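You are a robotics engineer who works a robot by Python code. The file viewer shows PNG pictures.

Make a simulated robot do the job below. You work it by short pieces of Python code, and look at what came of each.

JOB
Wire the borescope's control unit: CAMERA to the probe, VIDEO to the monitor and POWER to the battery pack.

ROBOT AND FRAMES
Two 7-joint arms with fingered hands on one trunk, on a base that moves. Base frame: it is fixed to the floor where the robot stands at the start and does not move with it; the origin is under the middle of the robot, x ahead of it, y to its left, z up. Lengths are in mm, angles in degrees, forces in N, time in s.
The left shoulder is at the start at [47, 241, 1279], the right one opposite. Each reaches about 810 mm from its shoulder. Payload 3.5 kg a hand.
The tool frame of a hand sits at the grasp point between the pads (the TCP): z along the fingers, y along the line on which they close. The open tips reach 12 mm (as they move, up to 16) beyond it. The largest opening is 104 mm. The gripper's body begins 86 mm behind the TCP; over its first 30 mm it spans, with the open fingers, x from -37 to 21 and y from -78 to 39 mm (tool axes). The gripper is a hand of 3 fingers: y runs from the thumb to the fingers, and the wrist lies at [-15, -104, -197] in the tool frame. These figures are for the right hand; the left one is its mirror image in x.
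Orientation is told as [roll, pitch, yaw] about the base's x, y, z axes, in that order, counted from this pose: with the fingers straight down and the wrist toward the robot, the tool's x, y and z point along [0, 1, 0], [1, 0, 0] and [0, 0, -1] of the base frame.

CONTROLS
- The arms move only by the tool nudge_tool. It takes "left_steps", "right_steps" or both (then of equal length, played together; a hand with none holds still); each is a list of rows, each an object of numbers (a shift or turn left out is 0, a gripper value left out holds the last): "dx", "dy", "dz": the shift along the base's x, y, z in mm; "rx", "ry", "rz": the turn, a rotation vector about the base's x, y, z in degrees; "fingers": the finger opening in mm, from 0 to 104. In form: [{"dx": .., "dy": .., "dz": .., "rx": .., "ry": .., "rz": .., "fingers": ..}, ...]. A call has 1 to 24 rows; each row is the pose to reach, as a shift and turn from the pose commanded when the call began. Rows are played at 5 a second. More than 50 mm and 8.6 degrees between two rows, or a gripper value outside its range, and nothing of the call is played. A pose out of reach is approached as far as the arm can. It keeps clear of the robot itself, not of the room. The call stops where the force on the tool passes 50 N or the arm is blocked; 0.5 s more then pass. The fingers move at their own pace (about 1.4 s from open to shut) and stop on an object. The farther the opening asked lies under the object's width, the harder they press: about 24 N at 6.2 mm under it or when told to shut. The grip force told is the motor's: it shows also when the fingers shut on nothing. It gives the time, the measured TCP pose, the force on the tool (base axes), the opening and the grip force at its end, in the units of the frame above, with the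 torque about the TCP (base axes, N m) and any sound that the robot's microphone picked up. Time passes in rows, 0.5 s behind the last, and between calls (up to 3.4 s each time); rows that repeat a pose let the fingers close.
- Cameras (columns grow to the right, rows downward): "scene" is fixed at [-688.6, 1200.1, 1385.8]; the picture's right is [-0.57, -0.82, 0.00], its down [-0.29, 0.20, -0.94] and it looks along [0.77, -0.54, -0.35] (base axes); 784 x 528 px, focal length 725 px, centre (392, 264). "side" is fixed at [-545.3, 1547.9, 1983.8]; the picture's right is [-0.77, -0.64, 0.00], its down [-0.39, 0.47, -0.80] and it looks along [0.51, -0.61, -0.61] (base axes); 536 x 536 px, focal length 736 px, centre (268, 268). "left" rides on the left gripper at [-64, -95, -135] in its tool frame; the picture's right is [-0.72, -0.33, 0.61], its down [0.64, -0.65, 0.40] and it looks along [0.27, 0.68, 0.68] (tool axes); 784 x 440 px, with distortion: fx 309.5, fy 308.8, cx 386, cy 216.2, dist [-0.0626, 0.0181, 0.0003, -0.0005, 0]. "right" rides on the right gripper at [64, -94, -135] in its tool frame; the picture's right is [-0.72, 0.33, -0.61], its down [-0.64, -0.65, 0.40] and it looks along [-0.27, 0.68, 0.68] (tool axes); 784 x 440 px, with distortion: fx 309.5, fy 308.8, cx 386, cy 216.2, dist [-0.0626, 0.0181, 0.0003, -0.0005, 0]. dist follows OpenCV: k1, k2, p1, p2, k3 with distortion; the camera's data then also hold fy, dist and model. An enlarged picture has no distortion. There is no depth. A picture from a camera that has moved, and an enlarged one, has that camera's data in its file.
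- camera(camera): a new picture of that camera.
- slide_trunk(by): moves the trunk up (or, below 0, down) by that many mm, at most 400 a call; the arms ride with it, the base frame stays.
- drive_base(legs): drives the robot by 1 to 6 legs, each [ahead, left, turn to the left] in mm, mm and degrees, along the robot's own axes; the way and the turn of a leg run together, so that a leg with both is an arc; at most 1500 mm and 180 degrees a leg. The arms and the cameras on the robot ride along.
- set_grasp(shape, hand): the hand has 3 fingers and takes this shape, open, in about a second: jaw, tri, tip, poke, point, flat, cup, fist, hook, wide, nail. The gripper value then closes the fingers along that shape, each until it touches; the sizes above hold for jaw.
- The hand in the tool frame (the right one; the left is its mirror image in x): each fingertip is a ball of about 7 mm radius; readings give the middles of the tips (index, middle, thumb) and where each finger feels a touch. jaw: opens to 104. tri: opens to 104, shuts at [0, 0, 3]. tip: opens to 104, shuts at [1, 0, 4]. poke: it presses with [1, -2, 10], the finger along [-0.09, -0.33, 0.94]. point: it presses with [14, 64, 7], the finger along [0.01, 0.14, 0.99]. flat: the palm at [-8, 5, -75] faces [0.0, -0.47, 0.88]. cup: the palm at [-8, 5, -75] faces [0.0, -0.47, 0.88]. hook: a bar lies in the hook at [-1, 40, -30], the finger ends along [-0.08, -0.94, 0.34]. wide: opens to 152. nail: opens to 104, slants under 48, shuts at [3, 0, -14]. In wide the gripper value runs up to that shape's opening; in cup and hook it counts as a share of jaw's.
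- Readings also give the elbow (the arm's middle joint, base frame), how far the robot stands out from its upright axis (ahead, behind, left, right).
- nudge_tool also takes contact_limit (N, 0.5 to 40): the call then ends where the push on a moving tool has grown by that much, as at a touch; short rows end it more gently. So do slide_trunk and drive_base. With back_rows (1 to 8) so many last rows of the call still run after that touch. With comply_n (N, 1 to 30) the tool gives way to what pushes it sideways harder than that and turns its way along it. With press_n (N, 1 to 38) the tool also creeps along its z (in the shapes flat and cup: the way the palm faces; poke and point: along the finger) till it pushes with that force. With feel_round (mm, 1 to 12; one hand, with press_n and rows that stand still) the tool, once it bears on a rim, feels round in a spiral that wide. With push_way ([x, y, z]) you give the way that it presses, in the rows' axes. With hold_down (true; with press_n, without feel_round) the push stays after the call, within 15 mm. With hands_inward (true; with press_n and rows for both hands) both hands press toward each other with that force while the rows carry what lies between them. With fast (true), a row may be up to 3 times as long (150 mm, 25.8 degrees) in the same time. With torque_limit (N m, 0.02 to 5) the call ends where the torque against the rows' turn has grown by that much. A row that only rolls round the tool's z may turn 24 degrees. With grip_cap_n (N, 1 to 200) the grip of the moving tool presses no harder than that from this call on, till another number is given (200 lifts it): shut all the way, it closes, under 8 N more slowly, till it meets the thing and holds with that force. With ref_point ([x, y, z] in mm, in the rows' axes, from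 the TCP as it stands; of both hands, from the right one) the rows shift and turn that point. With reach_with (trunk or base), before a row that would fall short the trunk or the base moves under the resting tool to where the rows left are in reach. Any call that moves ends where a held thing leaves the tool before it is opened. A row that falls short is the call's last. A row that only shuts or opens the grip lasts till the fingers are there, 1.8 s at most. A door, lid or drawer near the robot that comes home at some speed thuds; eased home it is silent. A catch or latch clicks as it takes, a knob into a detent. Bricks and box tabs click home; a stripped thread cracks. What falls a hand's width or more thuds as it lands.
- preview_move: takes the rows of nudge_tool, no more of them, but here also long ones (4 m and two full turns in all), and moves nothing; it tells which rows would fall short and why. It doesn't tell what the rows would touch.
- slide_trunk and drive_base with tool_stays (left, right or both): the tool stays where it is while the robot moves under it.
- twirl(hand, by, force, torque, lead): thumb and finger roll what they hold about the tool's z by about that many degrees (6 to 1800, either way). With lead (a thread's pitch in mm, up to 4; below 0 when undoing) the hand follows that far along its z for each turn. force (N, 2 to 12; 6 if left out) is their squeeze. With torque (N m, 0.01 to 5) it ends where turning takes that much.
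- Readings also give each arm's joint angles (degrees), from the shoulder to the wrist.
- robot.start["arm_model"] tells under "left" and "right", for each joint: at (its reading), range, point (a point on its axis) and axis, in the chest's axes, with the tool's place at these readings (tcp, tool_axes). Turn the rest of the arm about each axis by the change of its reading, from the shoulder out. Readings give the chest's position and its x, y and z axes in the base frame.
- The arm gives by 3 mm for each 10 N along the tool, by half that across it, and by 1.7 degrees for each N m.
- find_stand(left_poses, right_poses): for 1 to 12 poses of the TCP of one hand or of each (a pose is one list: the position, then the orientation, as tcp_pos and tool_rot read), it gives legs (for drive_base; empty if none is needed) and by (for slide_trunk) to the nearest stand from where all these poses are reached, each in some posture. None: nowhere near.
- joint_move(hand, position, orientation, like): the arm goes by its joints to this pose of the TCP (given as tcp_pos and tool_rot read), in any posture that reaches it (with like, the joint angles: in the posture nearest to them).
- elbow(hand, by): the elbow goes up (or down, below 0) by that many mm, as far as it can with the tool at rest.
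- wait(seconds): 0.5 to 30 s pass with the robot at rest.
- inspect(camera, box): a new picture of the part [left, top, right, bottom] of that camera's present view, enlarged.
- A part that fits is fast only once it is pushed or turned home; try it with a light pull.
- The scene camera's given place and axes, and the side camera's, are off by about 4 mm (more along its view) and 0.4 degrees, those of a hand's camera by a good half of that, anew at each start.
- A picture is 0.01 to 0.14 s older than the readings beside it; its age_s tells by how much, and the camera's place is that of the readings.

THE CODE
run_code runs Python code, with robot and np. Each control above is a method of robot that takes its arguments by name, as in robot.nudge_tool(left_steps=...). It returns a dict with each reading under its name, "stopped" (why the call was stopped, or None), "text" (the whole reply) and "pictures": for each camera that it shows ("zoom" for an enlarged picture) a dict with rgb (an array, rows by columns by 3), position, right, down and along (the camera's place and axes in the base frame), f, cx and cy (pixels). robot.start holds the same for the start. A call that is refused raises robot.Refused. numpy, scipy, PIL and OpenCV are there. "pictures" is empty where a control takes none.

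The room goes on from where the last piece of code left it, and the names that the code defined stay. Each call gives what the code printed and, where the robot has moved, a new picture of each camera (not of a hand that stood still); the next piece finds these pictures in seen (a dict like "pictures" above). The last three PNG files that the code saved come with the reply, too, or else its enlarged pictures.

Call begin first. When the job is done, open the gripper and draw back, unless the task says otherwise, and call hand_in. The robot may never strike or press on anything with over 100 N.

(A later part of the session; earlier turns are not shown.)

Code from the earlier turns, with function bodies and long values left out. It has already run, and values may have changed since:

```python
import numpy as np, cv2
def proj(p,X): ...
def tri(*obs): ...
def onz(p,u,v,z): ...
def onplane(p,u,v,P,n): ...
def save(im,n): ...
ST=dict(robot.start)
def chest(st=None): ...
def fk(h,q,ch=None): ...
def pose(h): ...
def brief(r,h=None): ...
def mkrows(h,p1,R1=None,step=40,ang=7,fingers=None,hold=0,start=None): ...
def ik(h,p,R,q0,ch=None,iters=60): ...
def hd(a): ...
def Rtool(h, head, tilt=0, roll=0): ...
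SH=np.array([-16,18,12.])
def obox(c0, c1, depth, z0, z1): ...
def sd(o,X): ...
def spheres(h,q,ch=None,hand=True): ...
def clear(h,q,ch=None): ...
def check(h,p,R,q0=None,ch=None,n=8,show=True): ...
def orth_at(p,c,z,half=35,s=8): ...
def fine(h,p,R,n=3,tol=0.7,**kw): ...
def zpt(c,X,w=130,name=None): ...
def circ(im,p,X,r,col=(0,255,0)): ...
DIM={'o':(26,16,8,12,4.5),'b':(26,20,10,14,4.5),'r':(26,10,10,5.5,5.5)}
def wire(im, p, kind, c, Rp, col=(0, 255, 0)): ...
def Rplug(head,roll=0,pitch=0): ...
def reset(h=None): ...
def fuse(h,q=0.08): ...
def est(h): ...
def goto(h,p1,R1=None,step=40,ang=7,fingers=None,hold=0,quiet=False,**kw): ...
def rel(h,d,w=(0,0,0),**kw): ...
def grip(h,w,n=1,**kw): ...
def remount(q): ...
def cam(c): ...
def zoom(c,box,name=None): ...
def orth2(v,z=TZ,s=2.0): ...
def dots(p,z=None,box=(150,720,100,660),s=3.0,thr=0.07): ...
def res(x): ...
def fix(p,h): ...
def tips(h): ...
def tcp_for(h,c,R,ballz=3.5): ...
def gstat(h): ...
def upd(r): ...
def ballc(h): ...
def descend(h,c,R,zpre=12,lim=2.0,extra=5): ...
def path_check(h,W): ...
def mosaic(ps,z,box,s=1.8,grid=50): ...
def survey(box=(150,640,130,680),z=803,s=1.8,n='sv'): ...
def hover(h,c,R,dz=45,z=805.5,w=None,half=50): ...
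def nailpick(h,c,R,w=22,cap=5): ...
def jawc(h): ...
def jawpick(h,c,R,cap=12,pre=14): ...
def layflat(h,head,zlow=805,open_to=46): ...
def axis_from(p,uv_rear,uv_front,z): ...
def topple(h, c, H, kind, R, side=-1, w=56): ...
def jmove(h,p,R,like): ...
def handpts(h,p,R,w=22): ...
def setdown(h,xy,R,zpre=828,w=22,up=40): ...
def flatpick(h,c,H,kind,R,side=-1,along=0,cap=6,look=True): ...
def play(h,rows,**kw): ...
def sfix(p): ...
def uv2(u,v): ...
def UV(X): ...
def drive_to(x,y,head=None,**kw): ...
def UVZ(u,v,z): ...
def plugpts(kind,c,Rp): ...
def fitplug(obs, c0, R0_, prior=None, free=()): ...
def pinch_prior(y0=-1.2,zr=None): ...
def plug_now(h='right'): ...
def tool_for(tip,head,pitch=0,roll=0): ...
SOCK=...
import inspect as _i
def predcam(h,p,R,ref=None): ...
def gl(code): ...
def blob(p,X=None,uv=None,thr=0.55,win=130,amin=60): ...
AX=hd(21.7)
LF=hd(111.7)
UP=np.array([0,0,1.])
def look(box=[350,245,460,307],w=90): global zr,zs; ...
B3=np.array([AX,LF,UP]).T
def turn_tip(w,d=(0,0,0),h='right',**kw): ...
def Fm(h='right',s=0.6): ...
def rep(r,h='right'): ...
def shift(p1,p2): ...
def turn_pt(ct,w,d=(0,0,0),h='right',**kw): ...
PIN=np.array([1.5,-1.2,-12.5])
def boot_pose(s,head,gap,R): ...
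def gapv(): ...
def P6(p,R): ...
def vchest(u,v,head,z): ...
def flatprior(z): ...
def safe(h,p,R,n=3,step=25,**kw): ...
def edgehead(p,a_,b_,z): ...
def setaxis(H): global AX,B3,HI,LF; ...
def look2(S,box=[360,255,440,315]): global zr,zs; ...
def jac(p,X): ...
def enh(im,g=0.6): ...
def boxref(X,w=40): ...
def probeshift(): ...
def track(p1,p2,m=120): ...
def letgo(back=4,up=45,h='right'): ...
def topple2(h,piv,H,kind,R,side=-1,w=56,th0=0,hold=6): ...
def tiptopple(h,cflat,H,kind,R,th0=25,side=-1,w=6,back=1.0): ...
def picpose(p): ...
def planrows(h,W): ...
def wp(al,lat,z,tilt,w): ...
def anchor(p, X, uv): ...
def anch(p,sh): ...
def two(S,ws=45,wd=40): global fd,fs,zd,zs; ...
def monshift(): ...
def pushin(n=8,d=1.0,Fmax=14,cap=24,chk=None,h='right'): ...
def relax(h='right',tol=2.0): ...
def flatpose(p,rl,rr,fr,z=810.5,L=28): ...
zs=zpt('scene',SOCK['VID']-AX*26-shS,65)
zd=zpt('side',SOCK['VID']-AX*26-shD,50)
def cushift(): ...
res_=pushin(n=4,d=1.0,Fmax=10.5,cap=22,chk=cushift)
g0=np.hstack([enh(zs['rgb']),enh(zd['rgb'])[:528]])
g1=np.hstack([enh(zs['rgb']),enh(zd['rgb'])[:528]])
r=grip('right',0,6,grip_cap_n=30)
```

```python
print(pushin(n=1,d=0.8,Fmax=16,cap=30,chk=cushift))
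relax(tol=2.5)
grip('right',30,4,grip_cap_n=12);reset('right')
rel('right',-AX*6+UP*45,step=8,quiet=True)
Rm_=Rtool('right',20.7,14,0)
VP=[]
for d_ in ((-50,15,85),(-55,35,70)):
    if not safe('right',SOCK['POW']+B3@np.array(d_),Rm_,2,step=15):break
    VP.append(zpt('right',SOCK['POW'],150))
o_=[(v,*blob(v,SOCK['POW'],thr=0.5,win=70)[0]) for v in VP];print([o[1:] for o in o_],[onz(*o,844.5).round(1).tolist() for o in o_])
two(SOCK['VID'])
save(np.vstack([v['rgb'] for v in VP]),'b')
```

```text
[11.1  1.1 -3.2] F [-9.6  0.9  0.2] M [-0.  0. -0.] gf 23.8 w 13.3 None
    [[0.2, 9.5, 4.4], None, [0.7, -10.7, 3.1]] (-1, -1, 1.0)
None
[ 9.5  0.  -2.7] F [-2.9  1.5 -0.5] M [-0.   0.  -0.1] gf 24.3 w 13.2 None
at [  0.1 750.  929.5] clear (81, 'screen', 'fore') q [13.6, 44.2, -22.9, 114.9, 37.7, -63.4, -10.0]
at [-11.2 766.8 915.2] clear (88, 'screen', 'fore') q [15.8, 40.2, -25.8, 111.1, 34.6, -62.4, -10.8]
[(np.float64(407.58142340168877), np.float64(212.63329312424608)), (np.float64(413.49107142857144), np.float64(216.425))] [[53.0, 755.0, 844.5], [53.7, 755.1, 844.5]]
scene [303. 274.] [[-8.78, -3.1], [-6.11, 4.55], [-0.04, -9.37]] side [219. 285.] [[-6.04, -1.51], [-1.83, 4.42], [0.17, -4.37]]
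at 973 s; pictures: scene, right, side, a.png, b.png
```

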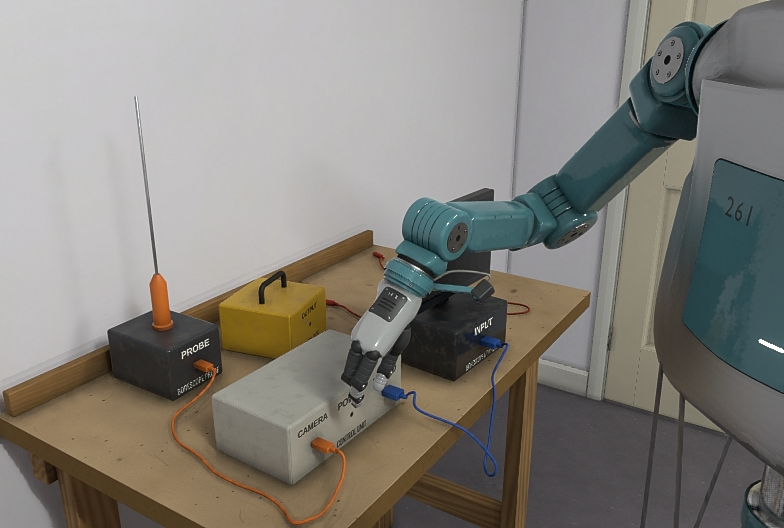

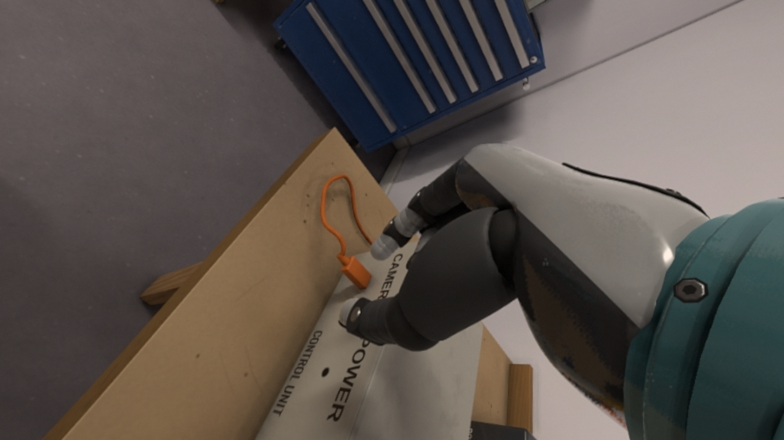

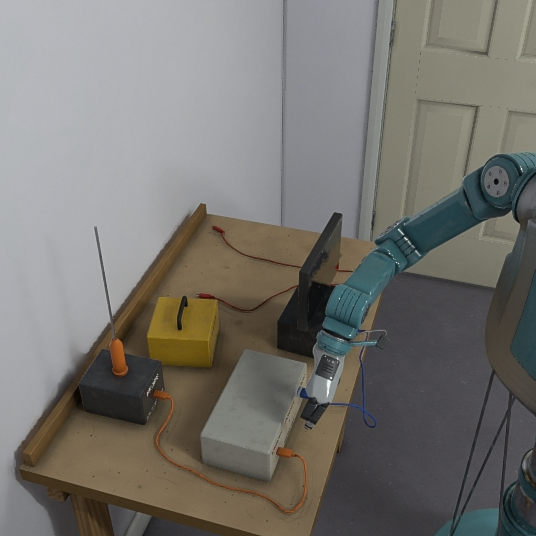

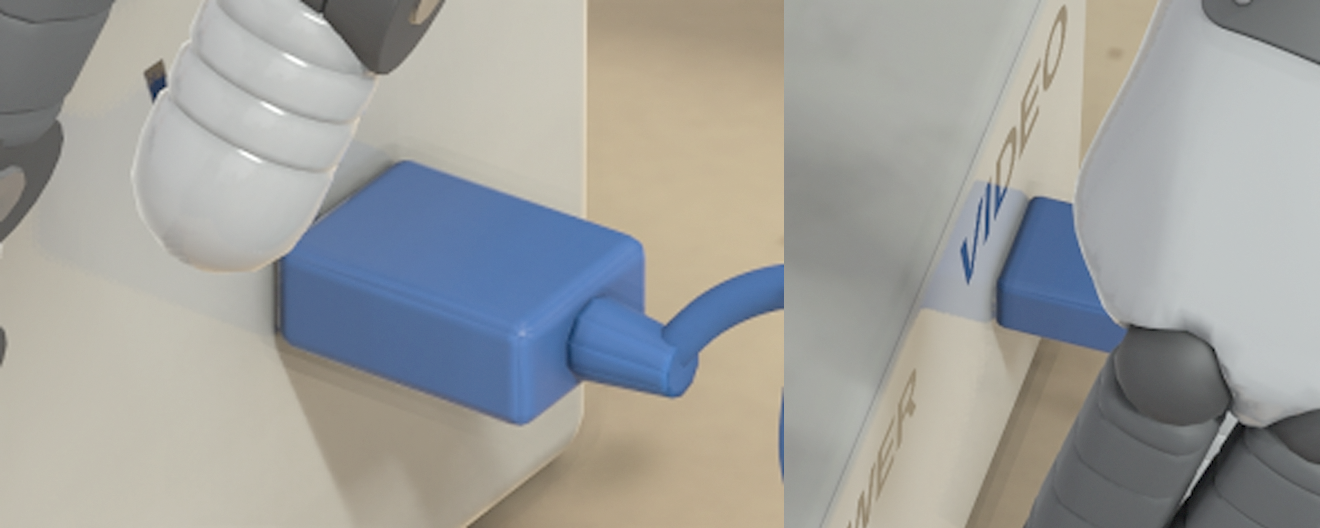

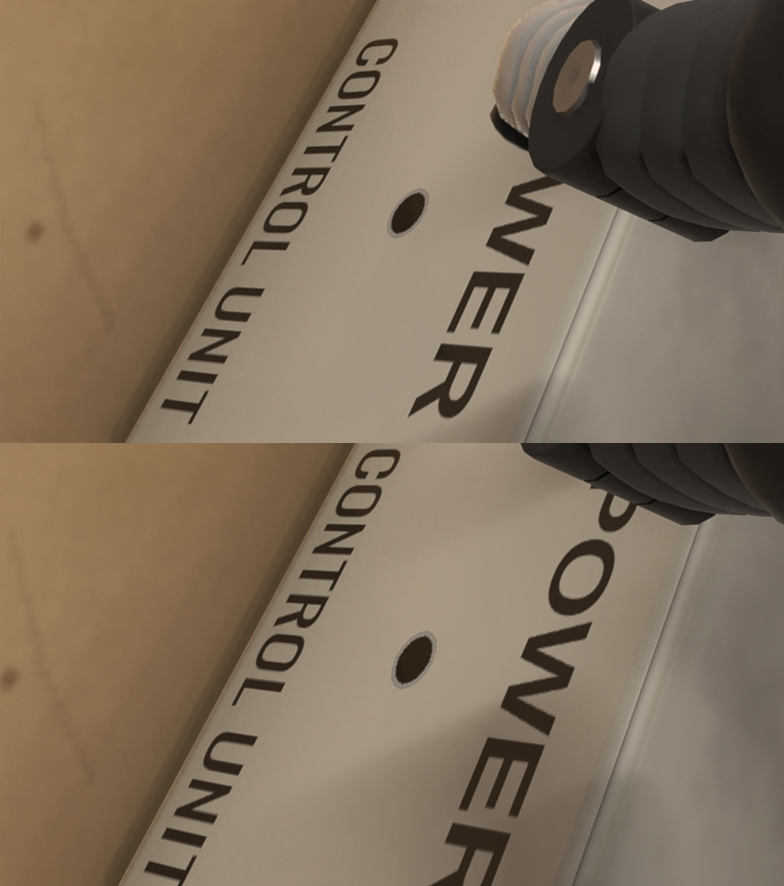

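```python
SOCK['POW']=np.array([53.3,755.0,844.5]);SOCK['BAT']=np.array([339,665,844.5])
RED1=np.array([486,540,805.5])
Ri=Rtool('right',35,20,0);pi_=SOCK['BAT']-hd(35)*15-Ri@PIN
Rk=Rtool('right',35,20,0);pk=RED1+UP*2-Rk@PIN
print(handpts('right',pi_,Ri,10),handpts('right',pi_-hd(35)*35,Ri,10),handpts('right',pk,Rk,22))
import itertools
out=[]
for v_,hh_,z_ in itertools.product((100,200,300,400,500),(70,85),(1305,1380,1450)):
    ch=vchest(-25,v_,hh_,z_);res_=[]
    for p,R in ((pk,Rk),(pi_,Ri),(pi_+UP*80-hd(35)*30,Ri)):
        best=[]
        for q0 in ([-20,45,10,100,50,-40,-30],[-10,70,-20,80,90,-30,-80]):
            q,e=ik('right',p,R,q0,ch,120);best.append((round(e),)+clear('right',q,ch)+(round(q[3]),))
        res_.append(best)
    if all(b[0]<2 for r_ in res_ for b in r_):print(v_,hh_,z_,[[b[1:] for b in r_] for r_ in res_])
```

```text
{'bat': 9} {'cu': 36} {'table': 7}
100 85 1305 [[(48, 'table', 'palm', 46), (48, 'table', 'palm', 46)], [(12, 'bat', 'palm', 52), (11, 'bat', 'palm', 51)], [(52, 'screen', 'fore', 77), (55, 'screen', 'cam', 77)]]
200 70 1305 [[(48, 'table', 'palm', 39), (48, 'table', 'palm', 39)], [(12, 'bat', 'palm', 56), (12, 'bat', 'palm', 56)], [(36, 'screen', 'fore', 81), (47, 'screen', 'fore', 81)]]
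200 85 1305 [[(48, 'table', 'palm', 59), (48, 'table', 'palm', 59)], [(11, 'bat', 'palm', 77), (11, 'bat', 'palm', 77)], [(55, 'screen', 'cam', 98), (55, 'screen', 'cam', 98)]]
200 85 1380 [[(48, 'table', 'palm', 21), (48, 'table', 'palm', 21)], [(11, 'bat', 'palm', 57), (11, 'bat', 'palm', 57)], [(55, 'screen', 'cam', 85), (55, 'screen', 'cam', 85)]]
300 70 1305 [[(48, 'table', 'palm', 50), (48, 'table', 'palm', 50)], [(12, 'bat', 'palm', 78), (11, 'bat', 'palm', 77)], [(37, 'screen', 'fore', 99), (52, 'screen', 'fore', 99)]]
300 85 1305 [[(48, 'table', 'palm', 62), (48, 'table', 'palm', 62)], [(11, 'bat', 'palm', 91), (11, 'bat', 'palm', 91)], [(55, 'screen', 'cam', 111), (55, 'screen', 'cam', 111)]]
300 85 1380 [[(48, 'table', 'palm', 29), (48, 'table', 'palm', 29)], [(11, 'bat', 'palm', 74), (12, 'bat', 'palm', 74)], [(55, 'screen', 'cam', 99), (55, 'screen', 'cam', 99)]]
400 70 1305 [[(38, 'screen', 'elbow', 49), (48, 'table', 'palm', 49)], [(11, 'bat', 'palm', 89), (11, 'bat', 'palm', 89)], [(38, 'screen', 'fore', 109), (55, 'screen', 'cam', 109)]]
400 85 1305 [[(39, 'screen', 'elbow', 55), (48, 'table', 'palm', 55)], [(11, 'bat', 'palm', 98), (11, 'bat', 'palm', 98)], [(55, 'screen', 'cam', 117), (55, 'screen', 'cam', 117)]]
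500 70 1305 [[(-4, 'screen', 'elbow', 34), (7, 'screen', 'elbow', 34)], [(12, 'bat', 'palm', 92), (11, 'bat', 'palm', 92)], [(51, 'screen', 'fore', 112), (55, 'screen', 'cam', 112)]]
500 85 1305 [[(8, 'screen', 'elbow', 35), (24, 'screen', 'elbow', 35)], [(11, 'bat', 'palm', 97), (11, 'bat', 'palm', 97)], [(55, 'screen', 'cam', 116), (55, 'screen', 'cam', 116)]]
at 973 s; pictures: none, as the robot has not moved
```

```python
Rm_=Rtool('right',20,15,0)
safe('right',UVZ(225,660,965),Rm_,2)
drive_to(*uv2(-290,500)[:2]);drive_to(*uv2(-290,-30)[:2])
print(clear('right',ST['right_joint angles']))
drive_to(*uv2(-25,-30)[:2]);print(clear('right',ST['right_joint angles']))
r=upd(robot.set_grasp(shape='nail',hand='right'));reset()
safe('right',UVZ(620,60,965),Rtool('right',20,18,0),2,fingers=24)
ch=vchest(-25,100,85,ST['chest position'][2]);print(clear('right',ST['right_joint angles'],ch),UV(fk('right',ST['right_joint angles'],ch)[0]))
ch=vchest(-25,200,85,ST['chest position'][2]);print(clear('right',ST['right_joint angles'],ch),UV(fk('right',ST['right_joint angles'],ch)[0]))
```

```text
at [-39.7 695.5 965.8] clear (97, 'screen', 'elbow') q [4.3, 47.5, -18.7, 133.4, 31.9, -71.0, -0.2]
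base [-457.7, 354.0, 70.1] [-292.  500.] None right [-94.6, 635.4, 965.6] [150. 625.]
base [-248.9, -136.4, 70.5] [-282.  -33.] None right [109.2, 142.9, 965.8] [155.  92.]
(207, 'screen', 'palm')
base [-13.4, -34.7, 70.0] [-25. -27.] None right [347.4, 240.9, 965.6] [412.  93.]
(117, 'screen', 'palm')
at [549.7 286.8 964.4] clear (184, 'wall', 'palm') q [17.8, 57.3, -14.6, 96.0, 62.4, -54.7, -34.1]
(116, 'screen', 'cam') [573. 351.]
(109, 'screen', 'cam') [573. 451.]
at 987 s; pictures: scene, right, left, side
```

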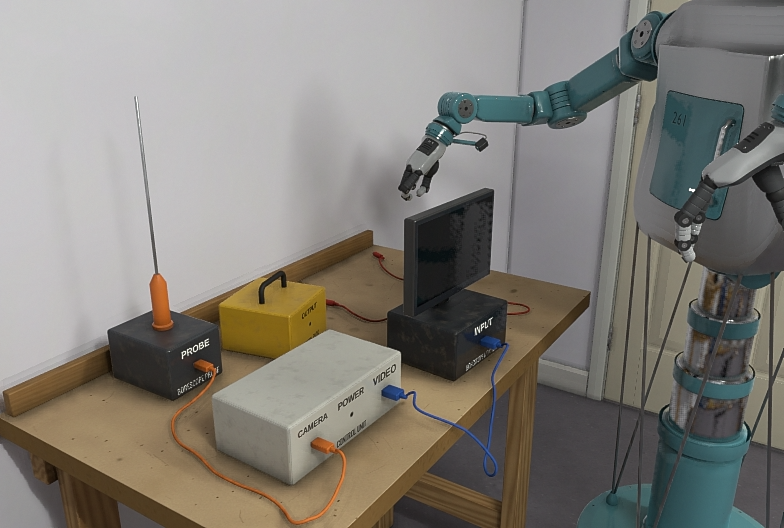

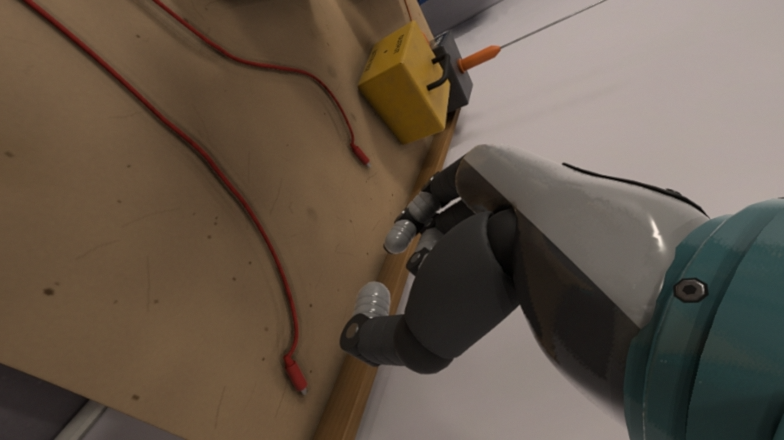

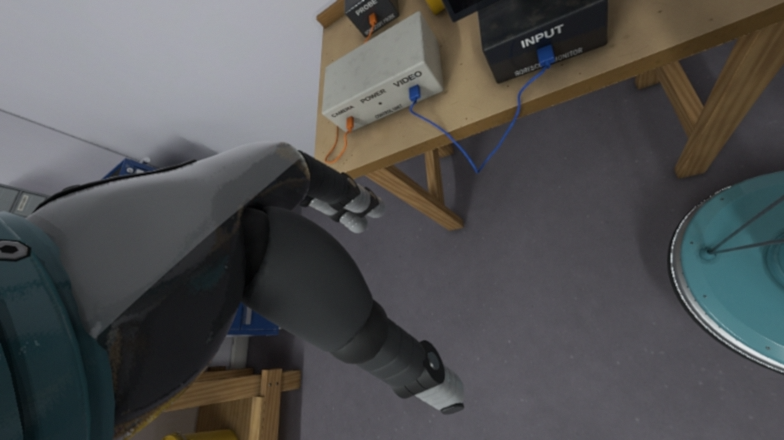

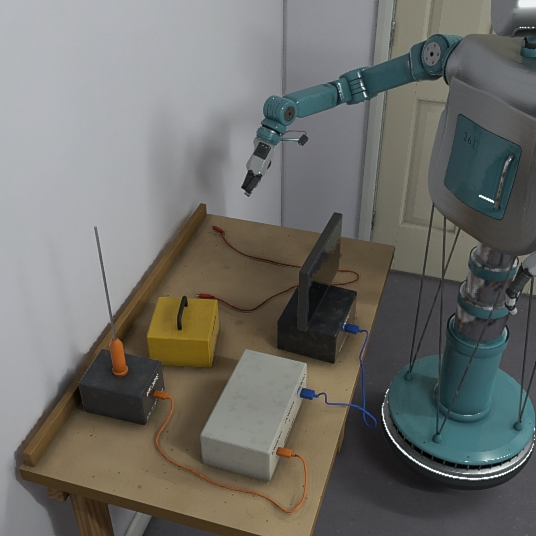

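```python
drive_to(*uv2(-25,-27)[:2],85)
Rk=Rtool('right',35,20,0)
safe('right',UVZ(625,90,965),Rk,2)
drive_to(*uv2(-25,210)[:2]);print(clear('right',ST['right_joint angles']))
VB=[]
for d_ in ((-45,25,85),(-45,-35,85)):
    if not safe('right',SOCK['BAT']+np.array([hd(35),hd(125),UP]).T@np.array(d_),Rk,3,step=20):break
    VB.append(zpt('right',SOCK['BAT'],200))
save(np.vstack([v['rgb'] for v in VB]),'a')
```

```text
base [-12.2, -37.1, 85.3] [-25. -30.] None right [443.6, 423.9, 963.6] [570. 227.]
at [546.2 318.8 964.7] clear (162, 'wall', 'wrist') q [-27.1, 67.6, 22.2, 97.4, 85.8, -43.6, -55.7]
base [-106.3, 181.2, 85.6] [-31. 208.] None right [455.0, 541.3, 964.3] [625. 331.]
(134, 'bath', 'palm')
at [288.8 659.4 927.8] clear (43, 'screen', 'cam') q [19.0, 48.0, -20.8, 99.2, 45.9, -54.5, -24.4]
at [321.5 609.6 930. ] clear (60, 'screen', 'cam') q [5.6, 58.1, -13.7, 106.0, 51.5, -48.2, -23.9]
at 999 s; pictures: scene, right, left, side, a.png
```

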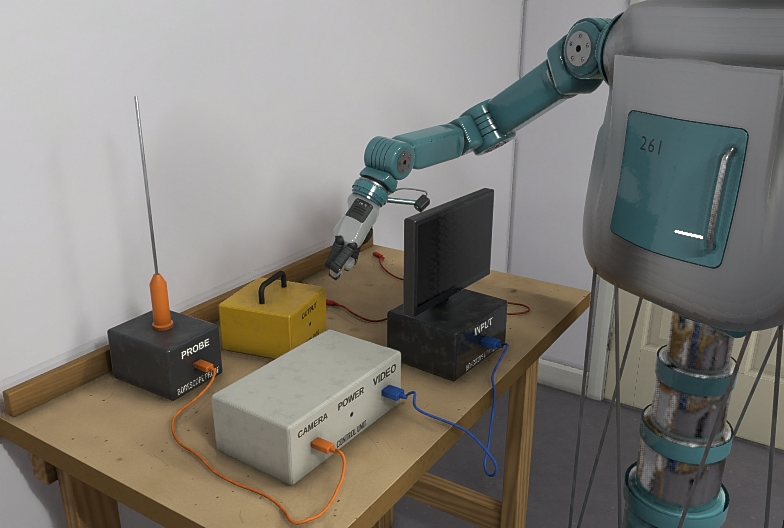

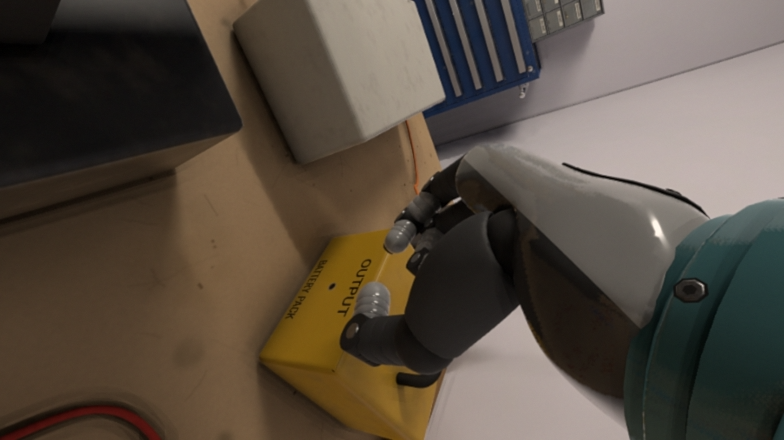

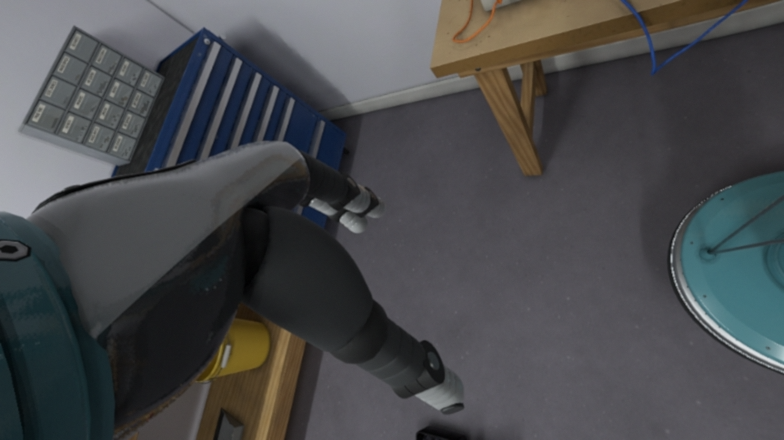

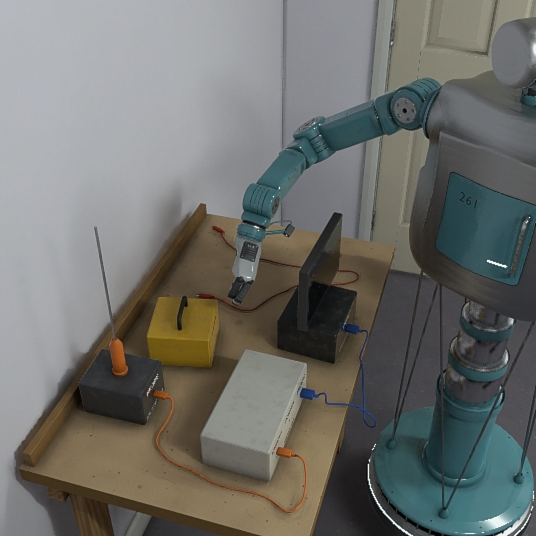

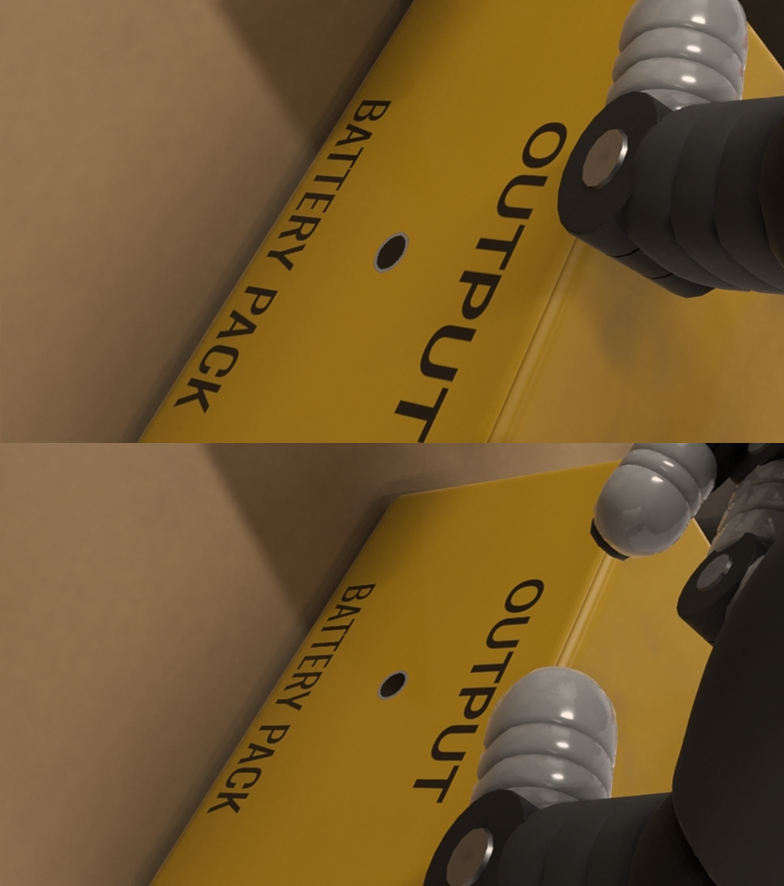

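```python
o_=[(VB[0],*blob(VB[0],uv=(391,252),thr=0.5,win=40)[0]),(VB[1],*blob(VB[1],uv=(393,242),thr=0.5,win=35)[0])]
print([o[1:] for o in o_],[onz(*o,844.5).round(1).tolist() for o in o_],tri(*o_))
print(edgehead(VB[0],(415,0),(138,440),802),edgehead(VB[1],(390,60),(150,440),802))
SOCK['BAT']=np.mean([onz(*o,844.5) for o in o_],0)
def dia(p,uv,S,H):
    px=blob(p,uv=uv,thr=0.5,win=40)[1];P_=np.array([onplane(p,u,v,S,hd(H)) for u,v in px[::3]]);return ((P_-S)@np.array([hd(H+90),UP]).T).std(0)*4
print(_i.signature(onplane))
try:print(dia(VB[0],(391,252),SOCK['BAT'],35),dia(VP[0],(407,212),SOCK['POW'],20.7))
except Exception as e:print(e)
safe('right',np.r_[RED1[:2]-[25,20],935],Rk,2)
safe('right',RED1+UP*55-Rk@PIN,Rk,2)
p2=zpt('right',RED1,170);save(orth_at(p2,RED1,805.5,45,8),'a');save(p2['rgb'],'b')
```

```text
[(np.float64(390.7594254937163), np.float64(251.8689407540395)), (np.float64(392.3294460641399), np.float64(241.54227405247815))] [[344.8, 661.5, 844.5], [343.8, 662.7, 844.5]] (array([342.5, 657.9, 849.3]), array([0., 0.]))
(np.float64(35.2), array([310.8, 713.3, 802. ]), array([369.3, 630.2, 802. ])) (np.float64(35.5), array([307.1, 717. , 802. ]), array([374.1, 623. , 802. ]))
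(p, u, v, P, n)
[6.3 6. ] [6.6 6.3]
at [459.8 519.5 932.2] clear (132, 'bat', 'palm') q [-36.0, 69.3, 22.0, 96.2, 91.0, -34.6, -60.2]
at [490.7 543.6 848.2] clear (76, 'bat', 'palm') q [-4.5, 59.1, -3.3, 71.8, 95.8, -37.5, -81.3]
at 1003 s; pictures: scene, right, side, a.png, b.png
```

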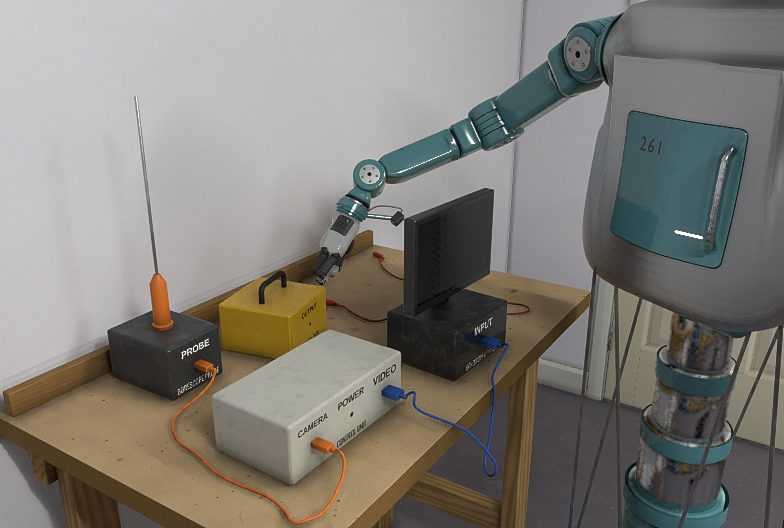

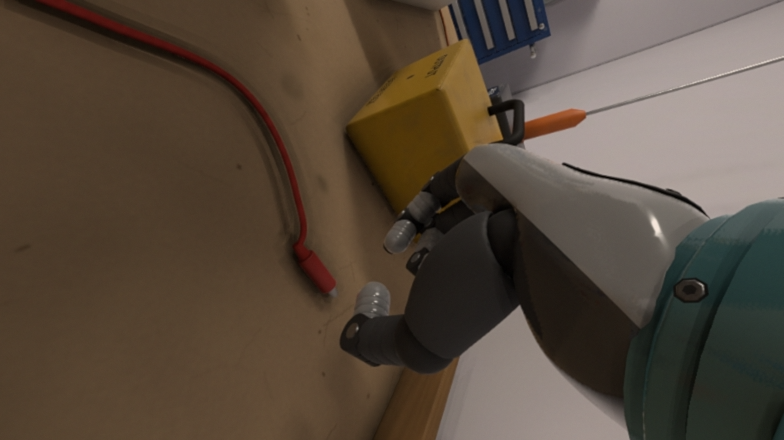

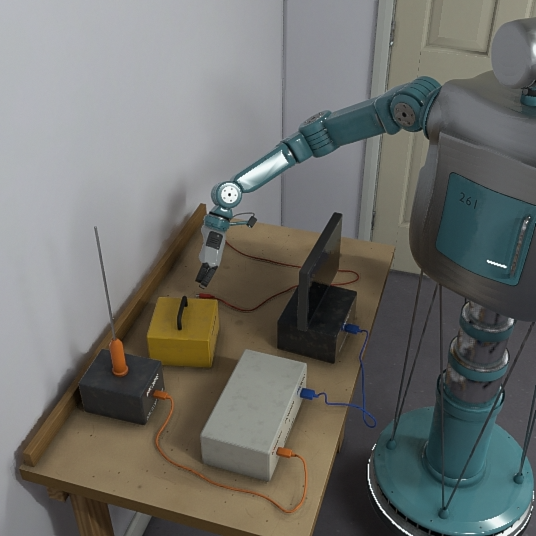

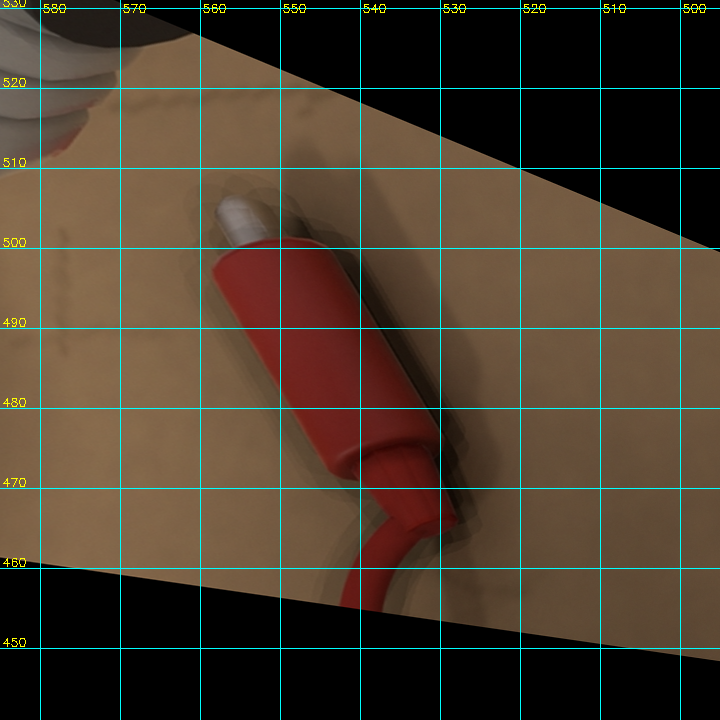

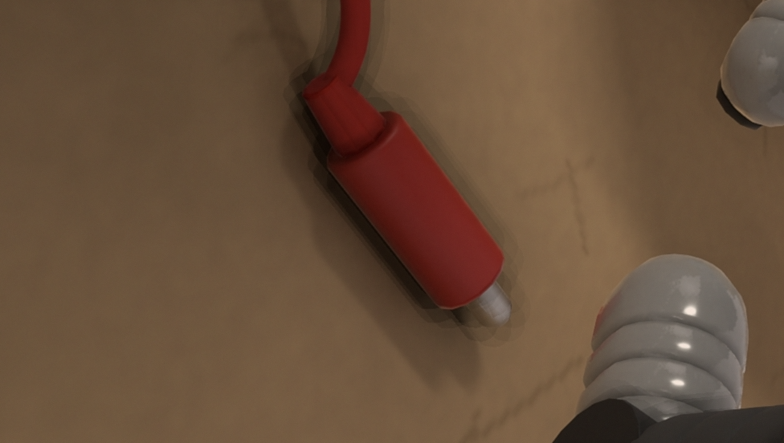

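```python
cR=np.array([486,544,806.]);HR=32;DIM['r']=(28,11,11,5.5,5.5)
Rk=Rtool('right',HR,22,0);g_=cR-hd(HR)*3.5
nailpick('right',g_[:2],Rk,22,8)
zr=zoom('right',[320,225,450,315]);save(zr['rgb'],'a')
```

```text
descend stopped: True tips [[473.9, 558.1, 808.0], [494.0, 525.3, 809.4]] mid [484.  541.7 808.7] F [-1.3, 0.5, 1.4]
 grip w 8.5 gf 8.4 tips [[4.9, 10.5, -14.3], [-9.2, -2.4, -59.0], [3.7, -13.6, -15.5]] touch [[3.9, 7.0, -9.7], None, [2.1, -6.3, -12.9]] F [0.1, 0.7, 3.5]
 grip w 7.2 gf 3.6 tips [[3.4, 10.1, -13.9], [-9.5, -3.2, -55.5], [2.0, -13.1, -14.8]] touch [[3.1, 3.8, -10.7], None, [2.9, -7.4, -13.2]] F [-0.9, 0.2, 0.0]
at 1011 s; pictures: scene, right, side, a.png
```

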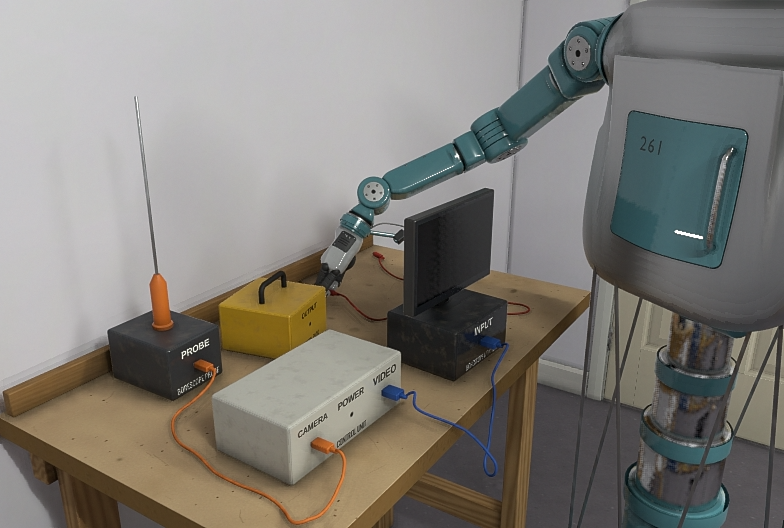

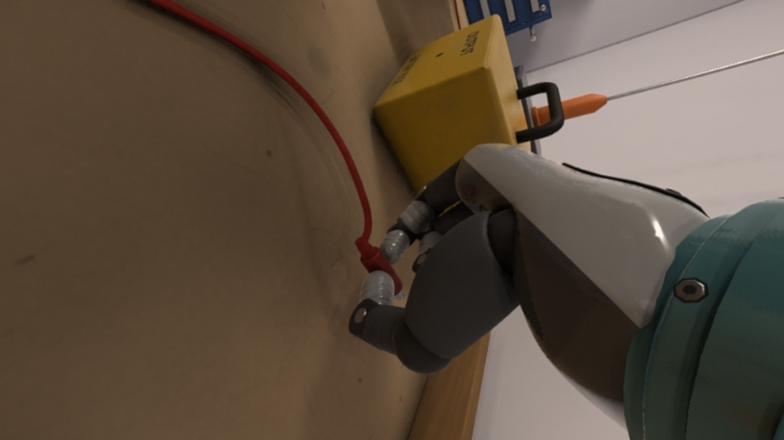

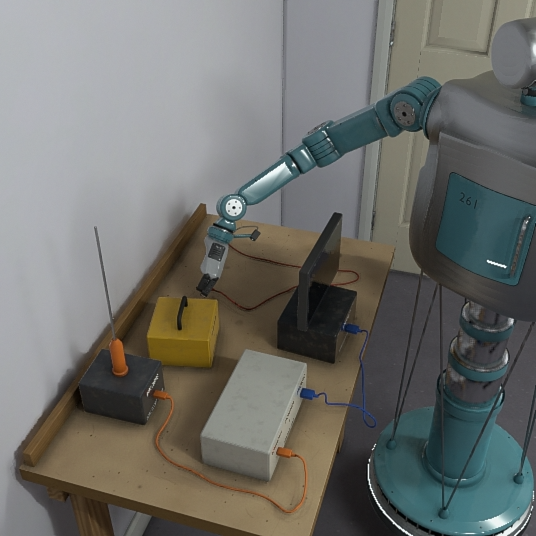

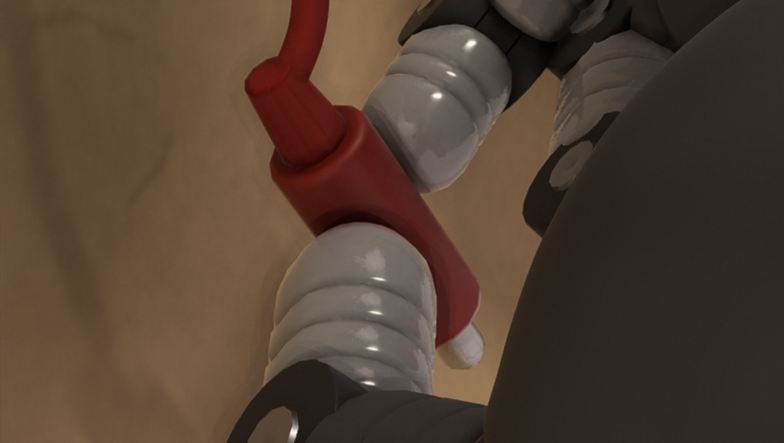

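```python
setaxis(35.3)
BS=zpt('scene',SOCK['BAT']-AX*14-SH,65);BD=zpt('side',SOCK['BAT']-AX*14-SH,50)
HOLD={'c':np.array([-0.5,-1.6,-9.5]),'R':Rtool('right',0,22,0).T,'kind':'r'}
p_,R_=tool_for(SOCK['BAT']-AX*22,HI)
W_=[(np.array([440,520,890.]),R_),(p_-LF*60-AX*5+UP*55,R_),(p_+UP*40-AX*5,R_),(p_,R_)]
path_check('right',W_)
for p,R in W_:
    if not safe('right',p,R,2,step=15):break
gstat('right')
zs=zpt('scene',SOCK['BAT']-AX*30-SH,75);zd=zpt('side',SOCK['BAT']-AX*30-SH,60);zr=zoom('right',[320,225,450,315])
save(np.vstack([np.hstack([BS['rgb'],BD['rgb'][:528]]),np.hstack([zs['rgb'],zd['rgb'][:528]])]),'a');save(enh(zr['rgb'],0.8),'c')
```

```text
err 0/0 end (95, 'bat', 'palm') worst (66, 'bat', 'palm') q [-30.  68.   9.  96.  85. -26. -57.] elbow [ 416.  151. 1200.]
err 0/0 end (67, 'screen', 'cam') worst (67, 'screen', 'cam') q [ -4.  56.  -9. 103.  50. -41. -29.] elbow [ 386.  195. 1131.]
err 0/0 end (50, 'screen', 'cam') worst (50, 'screen', 'cam') q [ 10.  46. -17.  96.  43. -46. -30.] elbow [ 354.  241. 1095.]
err 0/0 end (27, 'monb', 'cam') worst (27, 'monb', 'cam') q [ 11.  43. -20.  88.  44. -40. -35.] elbow [ 342.  247. 1084.]
at [441.4 518.9 889.5] clear (95, 'bat', 'palm') q [-28.9, 68.5, 7.5, 95.1, 85.5, -26.0, -58.4]
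at [340.4 588.8 890. ] clear (69, 'screen', 'cam') q [-2.8, 56.1, -9.9, 102.7, 50.6, -41.1, -30.1]
at [305.2 637.4 874.6] clear (48, 'screen', 'cam') q [9.9, 46.0, -17.5, 96.0, 42.4, -45.7, -29.3]
at [310.5 639.  835.7] clear (26, 'monb', 'cam') q [10.9, 43.2, -20.2, 87.8, 43.3, -39.5, -33.9]
 grip w 7.4 gf 4.0 tips [[3.3, 10.4, -13.6], [-8.5, -3.2, -55.2], [2.5, -12.7, -15.5]] touch [[3.0, 5.1, -11.8], None, [2.1, -7.4, -12.3]] F [-0.4, 0.8, 0.0]
at 1020 s; pictures: scene, right, side, a.png, c.png
```

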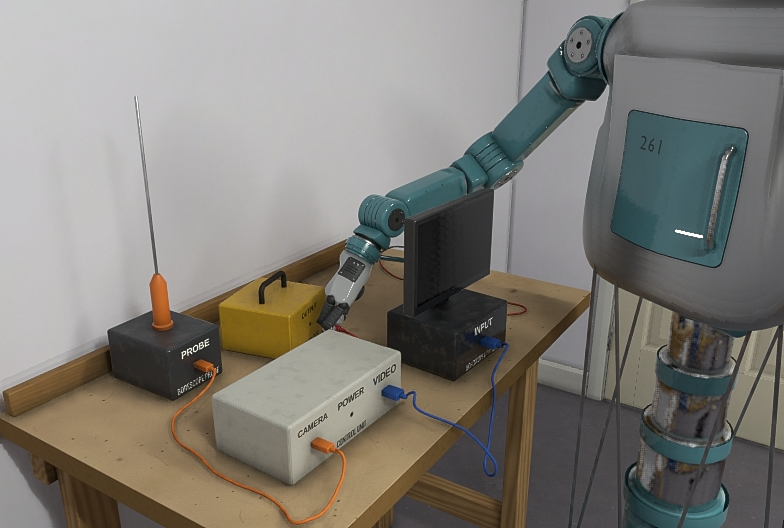

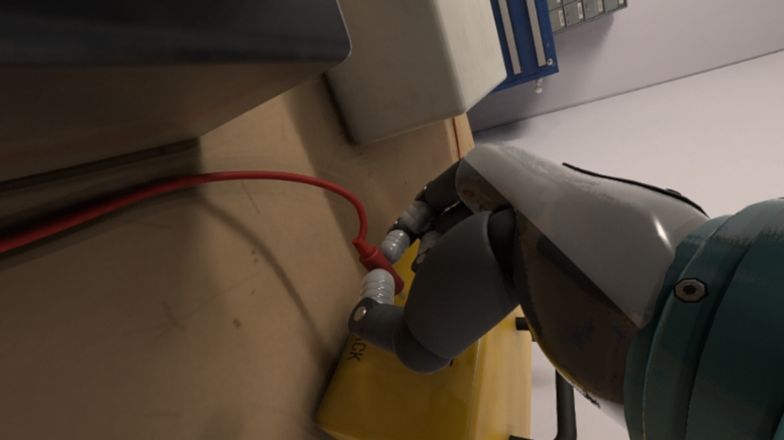

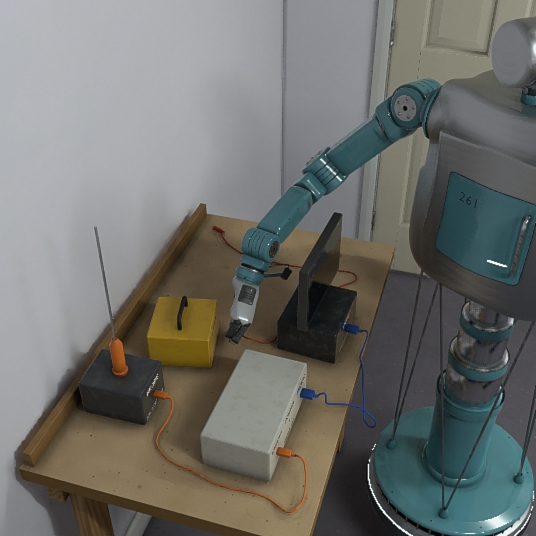

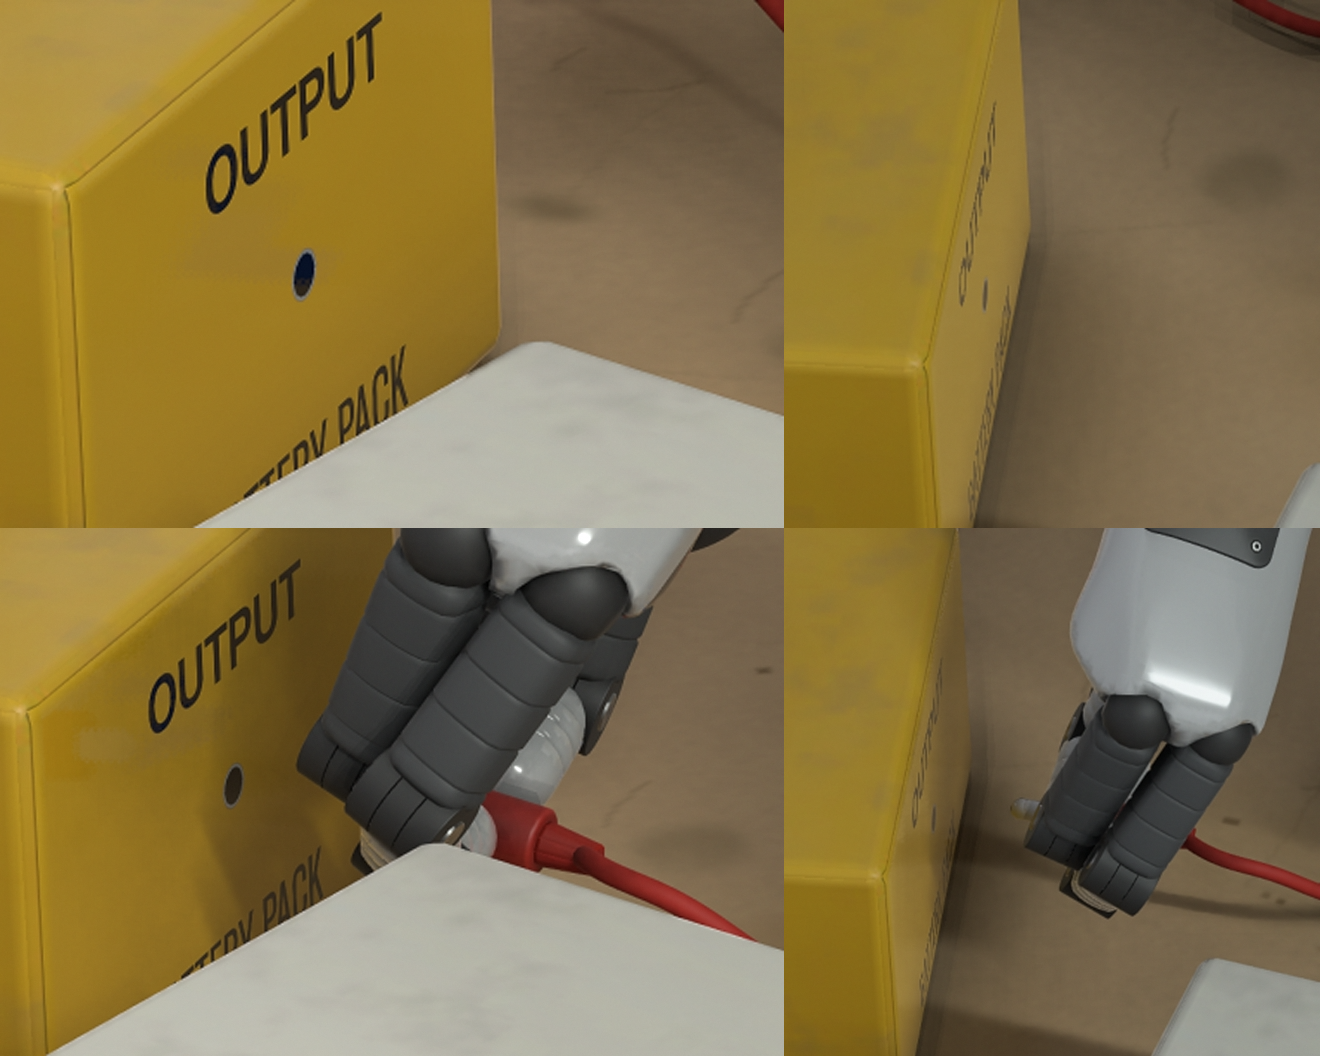

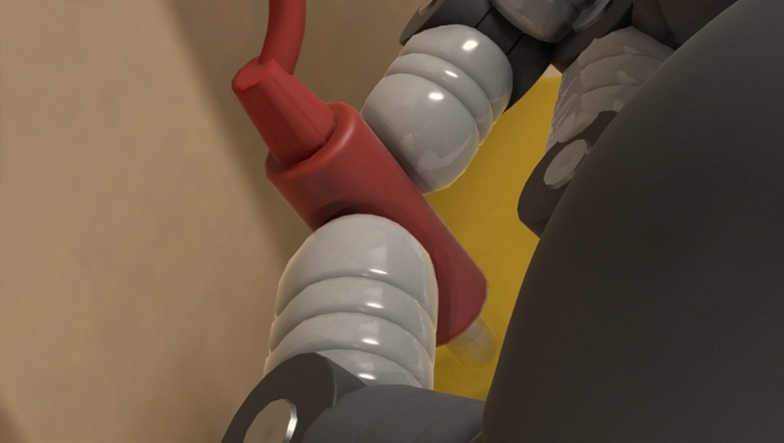

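```python
shS=anchor(BS,SOCK['BAT'],(303.5,274));shD=anchor(BD,SOCK['BAT'],(201,295));print(shS,shD)
fs,fd=anch(zs,shS),anch(zd,shD)
obs=[(zr,(-24,0,0),(252,76)),(zr,(-14,0,0),(310,143)),(zr,(21,0,0),(477,346)),(fs,(-24,0,0),(598,334)),(fs,(-14,0,0),(540,312)),(fd,(23,0,0),(226,278))]
c,Rp=plug_now();c1,R1,off=fitplug(obs,c,Rp,None,free=(zr,))
print('tip-slot',(c1+23*R1[:,0]-SOCK['BAT'])@B3)
pT,RT=picpose(zr);print(RT.T@(c1-pT))
c1b,R1b,off=fitplug(obs,c,Rp,None)
print('tip-slot',(c1b+23*R1b[:,0]-SOCK['BAT'])@B3,RT.T@(c1b-pT))
```

```text
[-15.   17.4  14.4] [-14.   12.9  17.5]
fit rms px 1.9 c [312.5 633.7 842.3] head,pitch,roll [33.3  7.7  0.1] [ 37.2 -39.2]
tip-slot [-19.6  -5.5   0.9]
[-0.6 -5.6 -6. ]
fit rms px 3.7 c [309.  636.9 845.8] head,pitch,roll [33.5  9.   0.1] []
tip-slot [-20.7  -0.9   4.9] [-0.9 -1.  -9.6]
at 1020 s; pictures: none, as the robot has not moved
```

```python
pE,RE=est('right');R1b=Rplug(33.5,0,9.0)
HOLD={'c':RE.T@(c1b+R1b[:,0]-pE),'R':RE.T@R1b,'kind':'r'}
p_,R_=tool_for(SOCK['BAT']-AX*4,HI,1.5)
goto('right',p_-AX*10,R_,step=4,ang=2,quiet=True)
goto('right',p_,R_,step=3,contact_limit=2,hold=1)
def three(S,box=[360,255,440,315]):
    global zr,zs,zd,fs,fd
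    zr=zoom('right',box);zs=zpt('scene',S-AX*16-shS,60);zd=zpt('side',S-AX*10-shD,44);fs,fd=anch(zs,shS),anch(zd,shD)
    save(enh(zr['rgb'],0.7),'a');save(np.hstack([enh(zs['rgb'],0.8),enh(zd['rgb'],0.8)[:528]]),'b')
    print('right',proj(zr,S).round(0),jac(zr,S).tolist(),'\nscene',proj(fs,S).round(0),jac(fs,S).tolist(),'\nside',proj(fd,S).round(0),jac(fd,S).tolist())
three(SOCK['BAT'])
```

```text
t1022 stopped=None
 right pos [322.6, 648.7, 834.2] rot [-14.4, -0.5, 127.0] F [0.2, 0.1, -0.2] M [0.02, 0.0, -0.02] w 7.1 gf 3.5 elbow [346.8, 273.2, 1096.2] q [18.3, 44.6, -22.9, 77.3, 63.3, -42.2, -47.8]
 right_touch: [[1.5, 4.4, -11.2], None, [3.1, -6.5, -12.4]]
right [459. 353.] [[6.37, 7.96], [3.65, -10.52], [10.51, -0.84]] 
scene [288. 248.] [[-6.62, -1.05], [-3.19, 2.95], [-0.29, -6.63]] 
side [216. 262.] [[-5.21, -0.27], [-0.69, 3.54], [-0.23, -3.89]]
at 1022 s; pictures: scene, right, side, a.png, b.png
```

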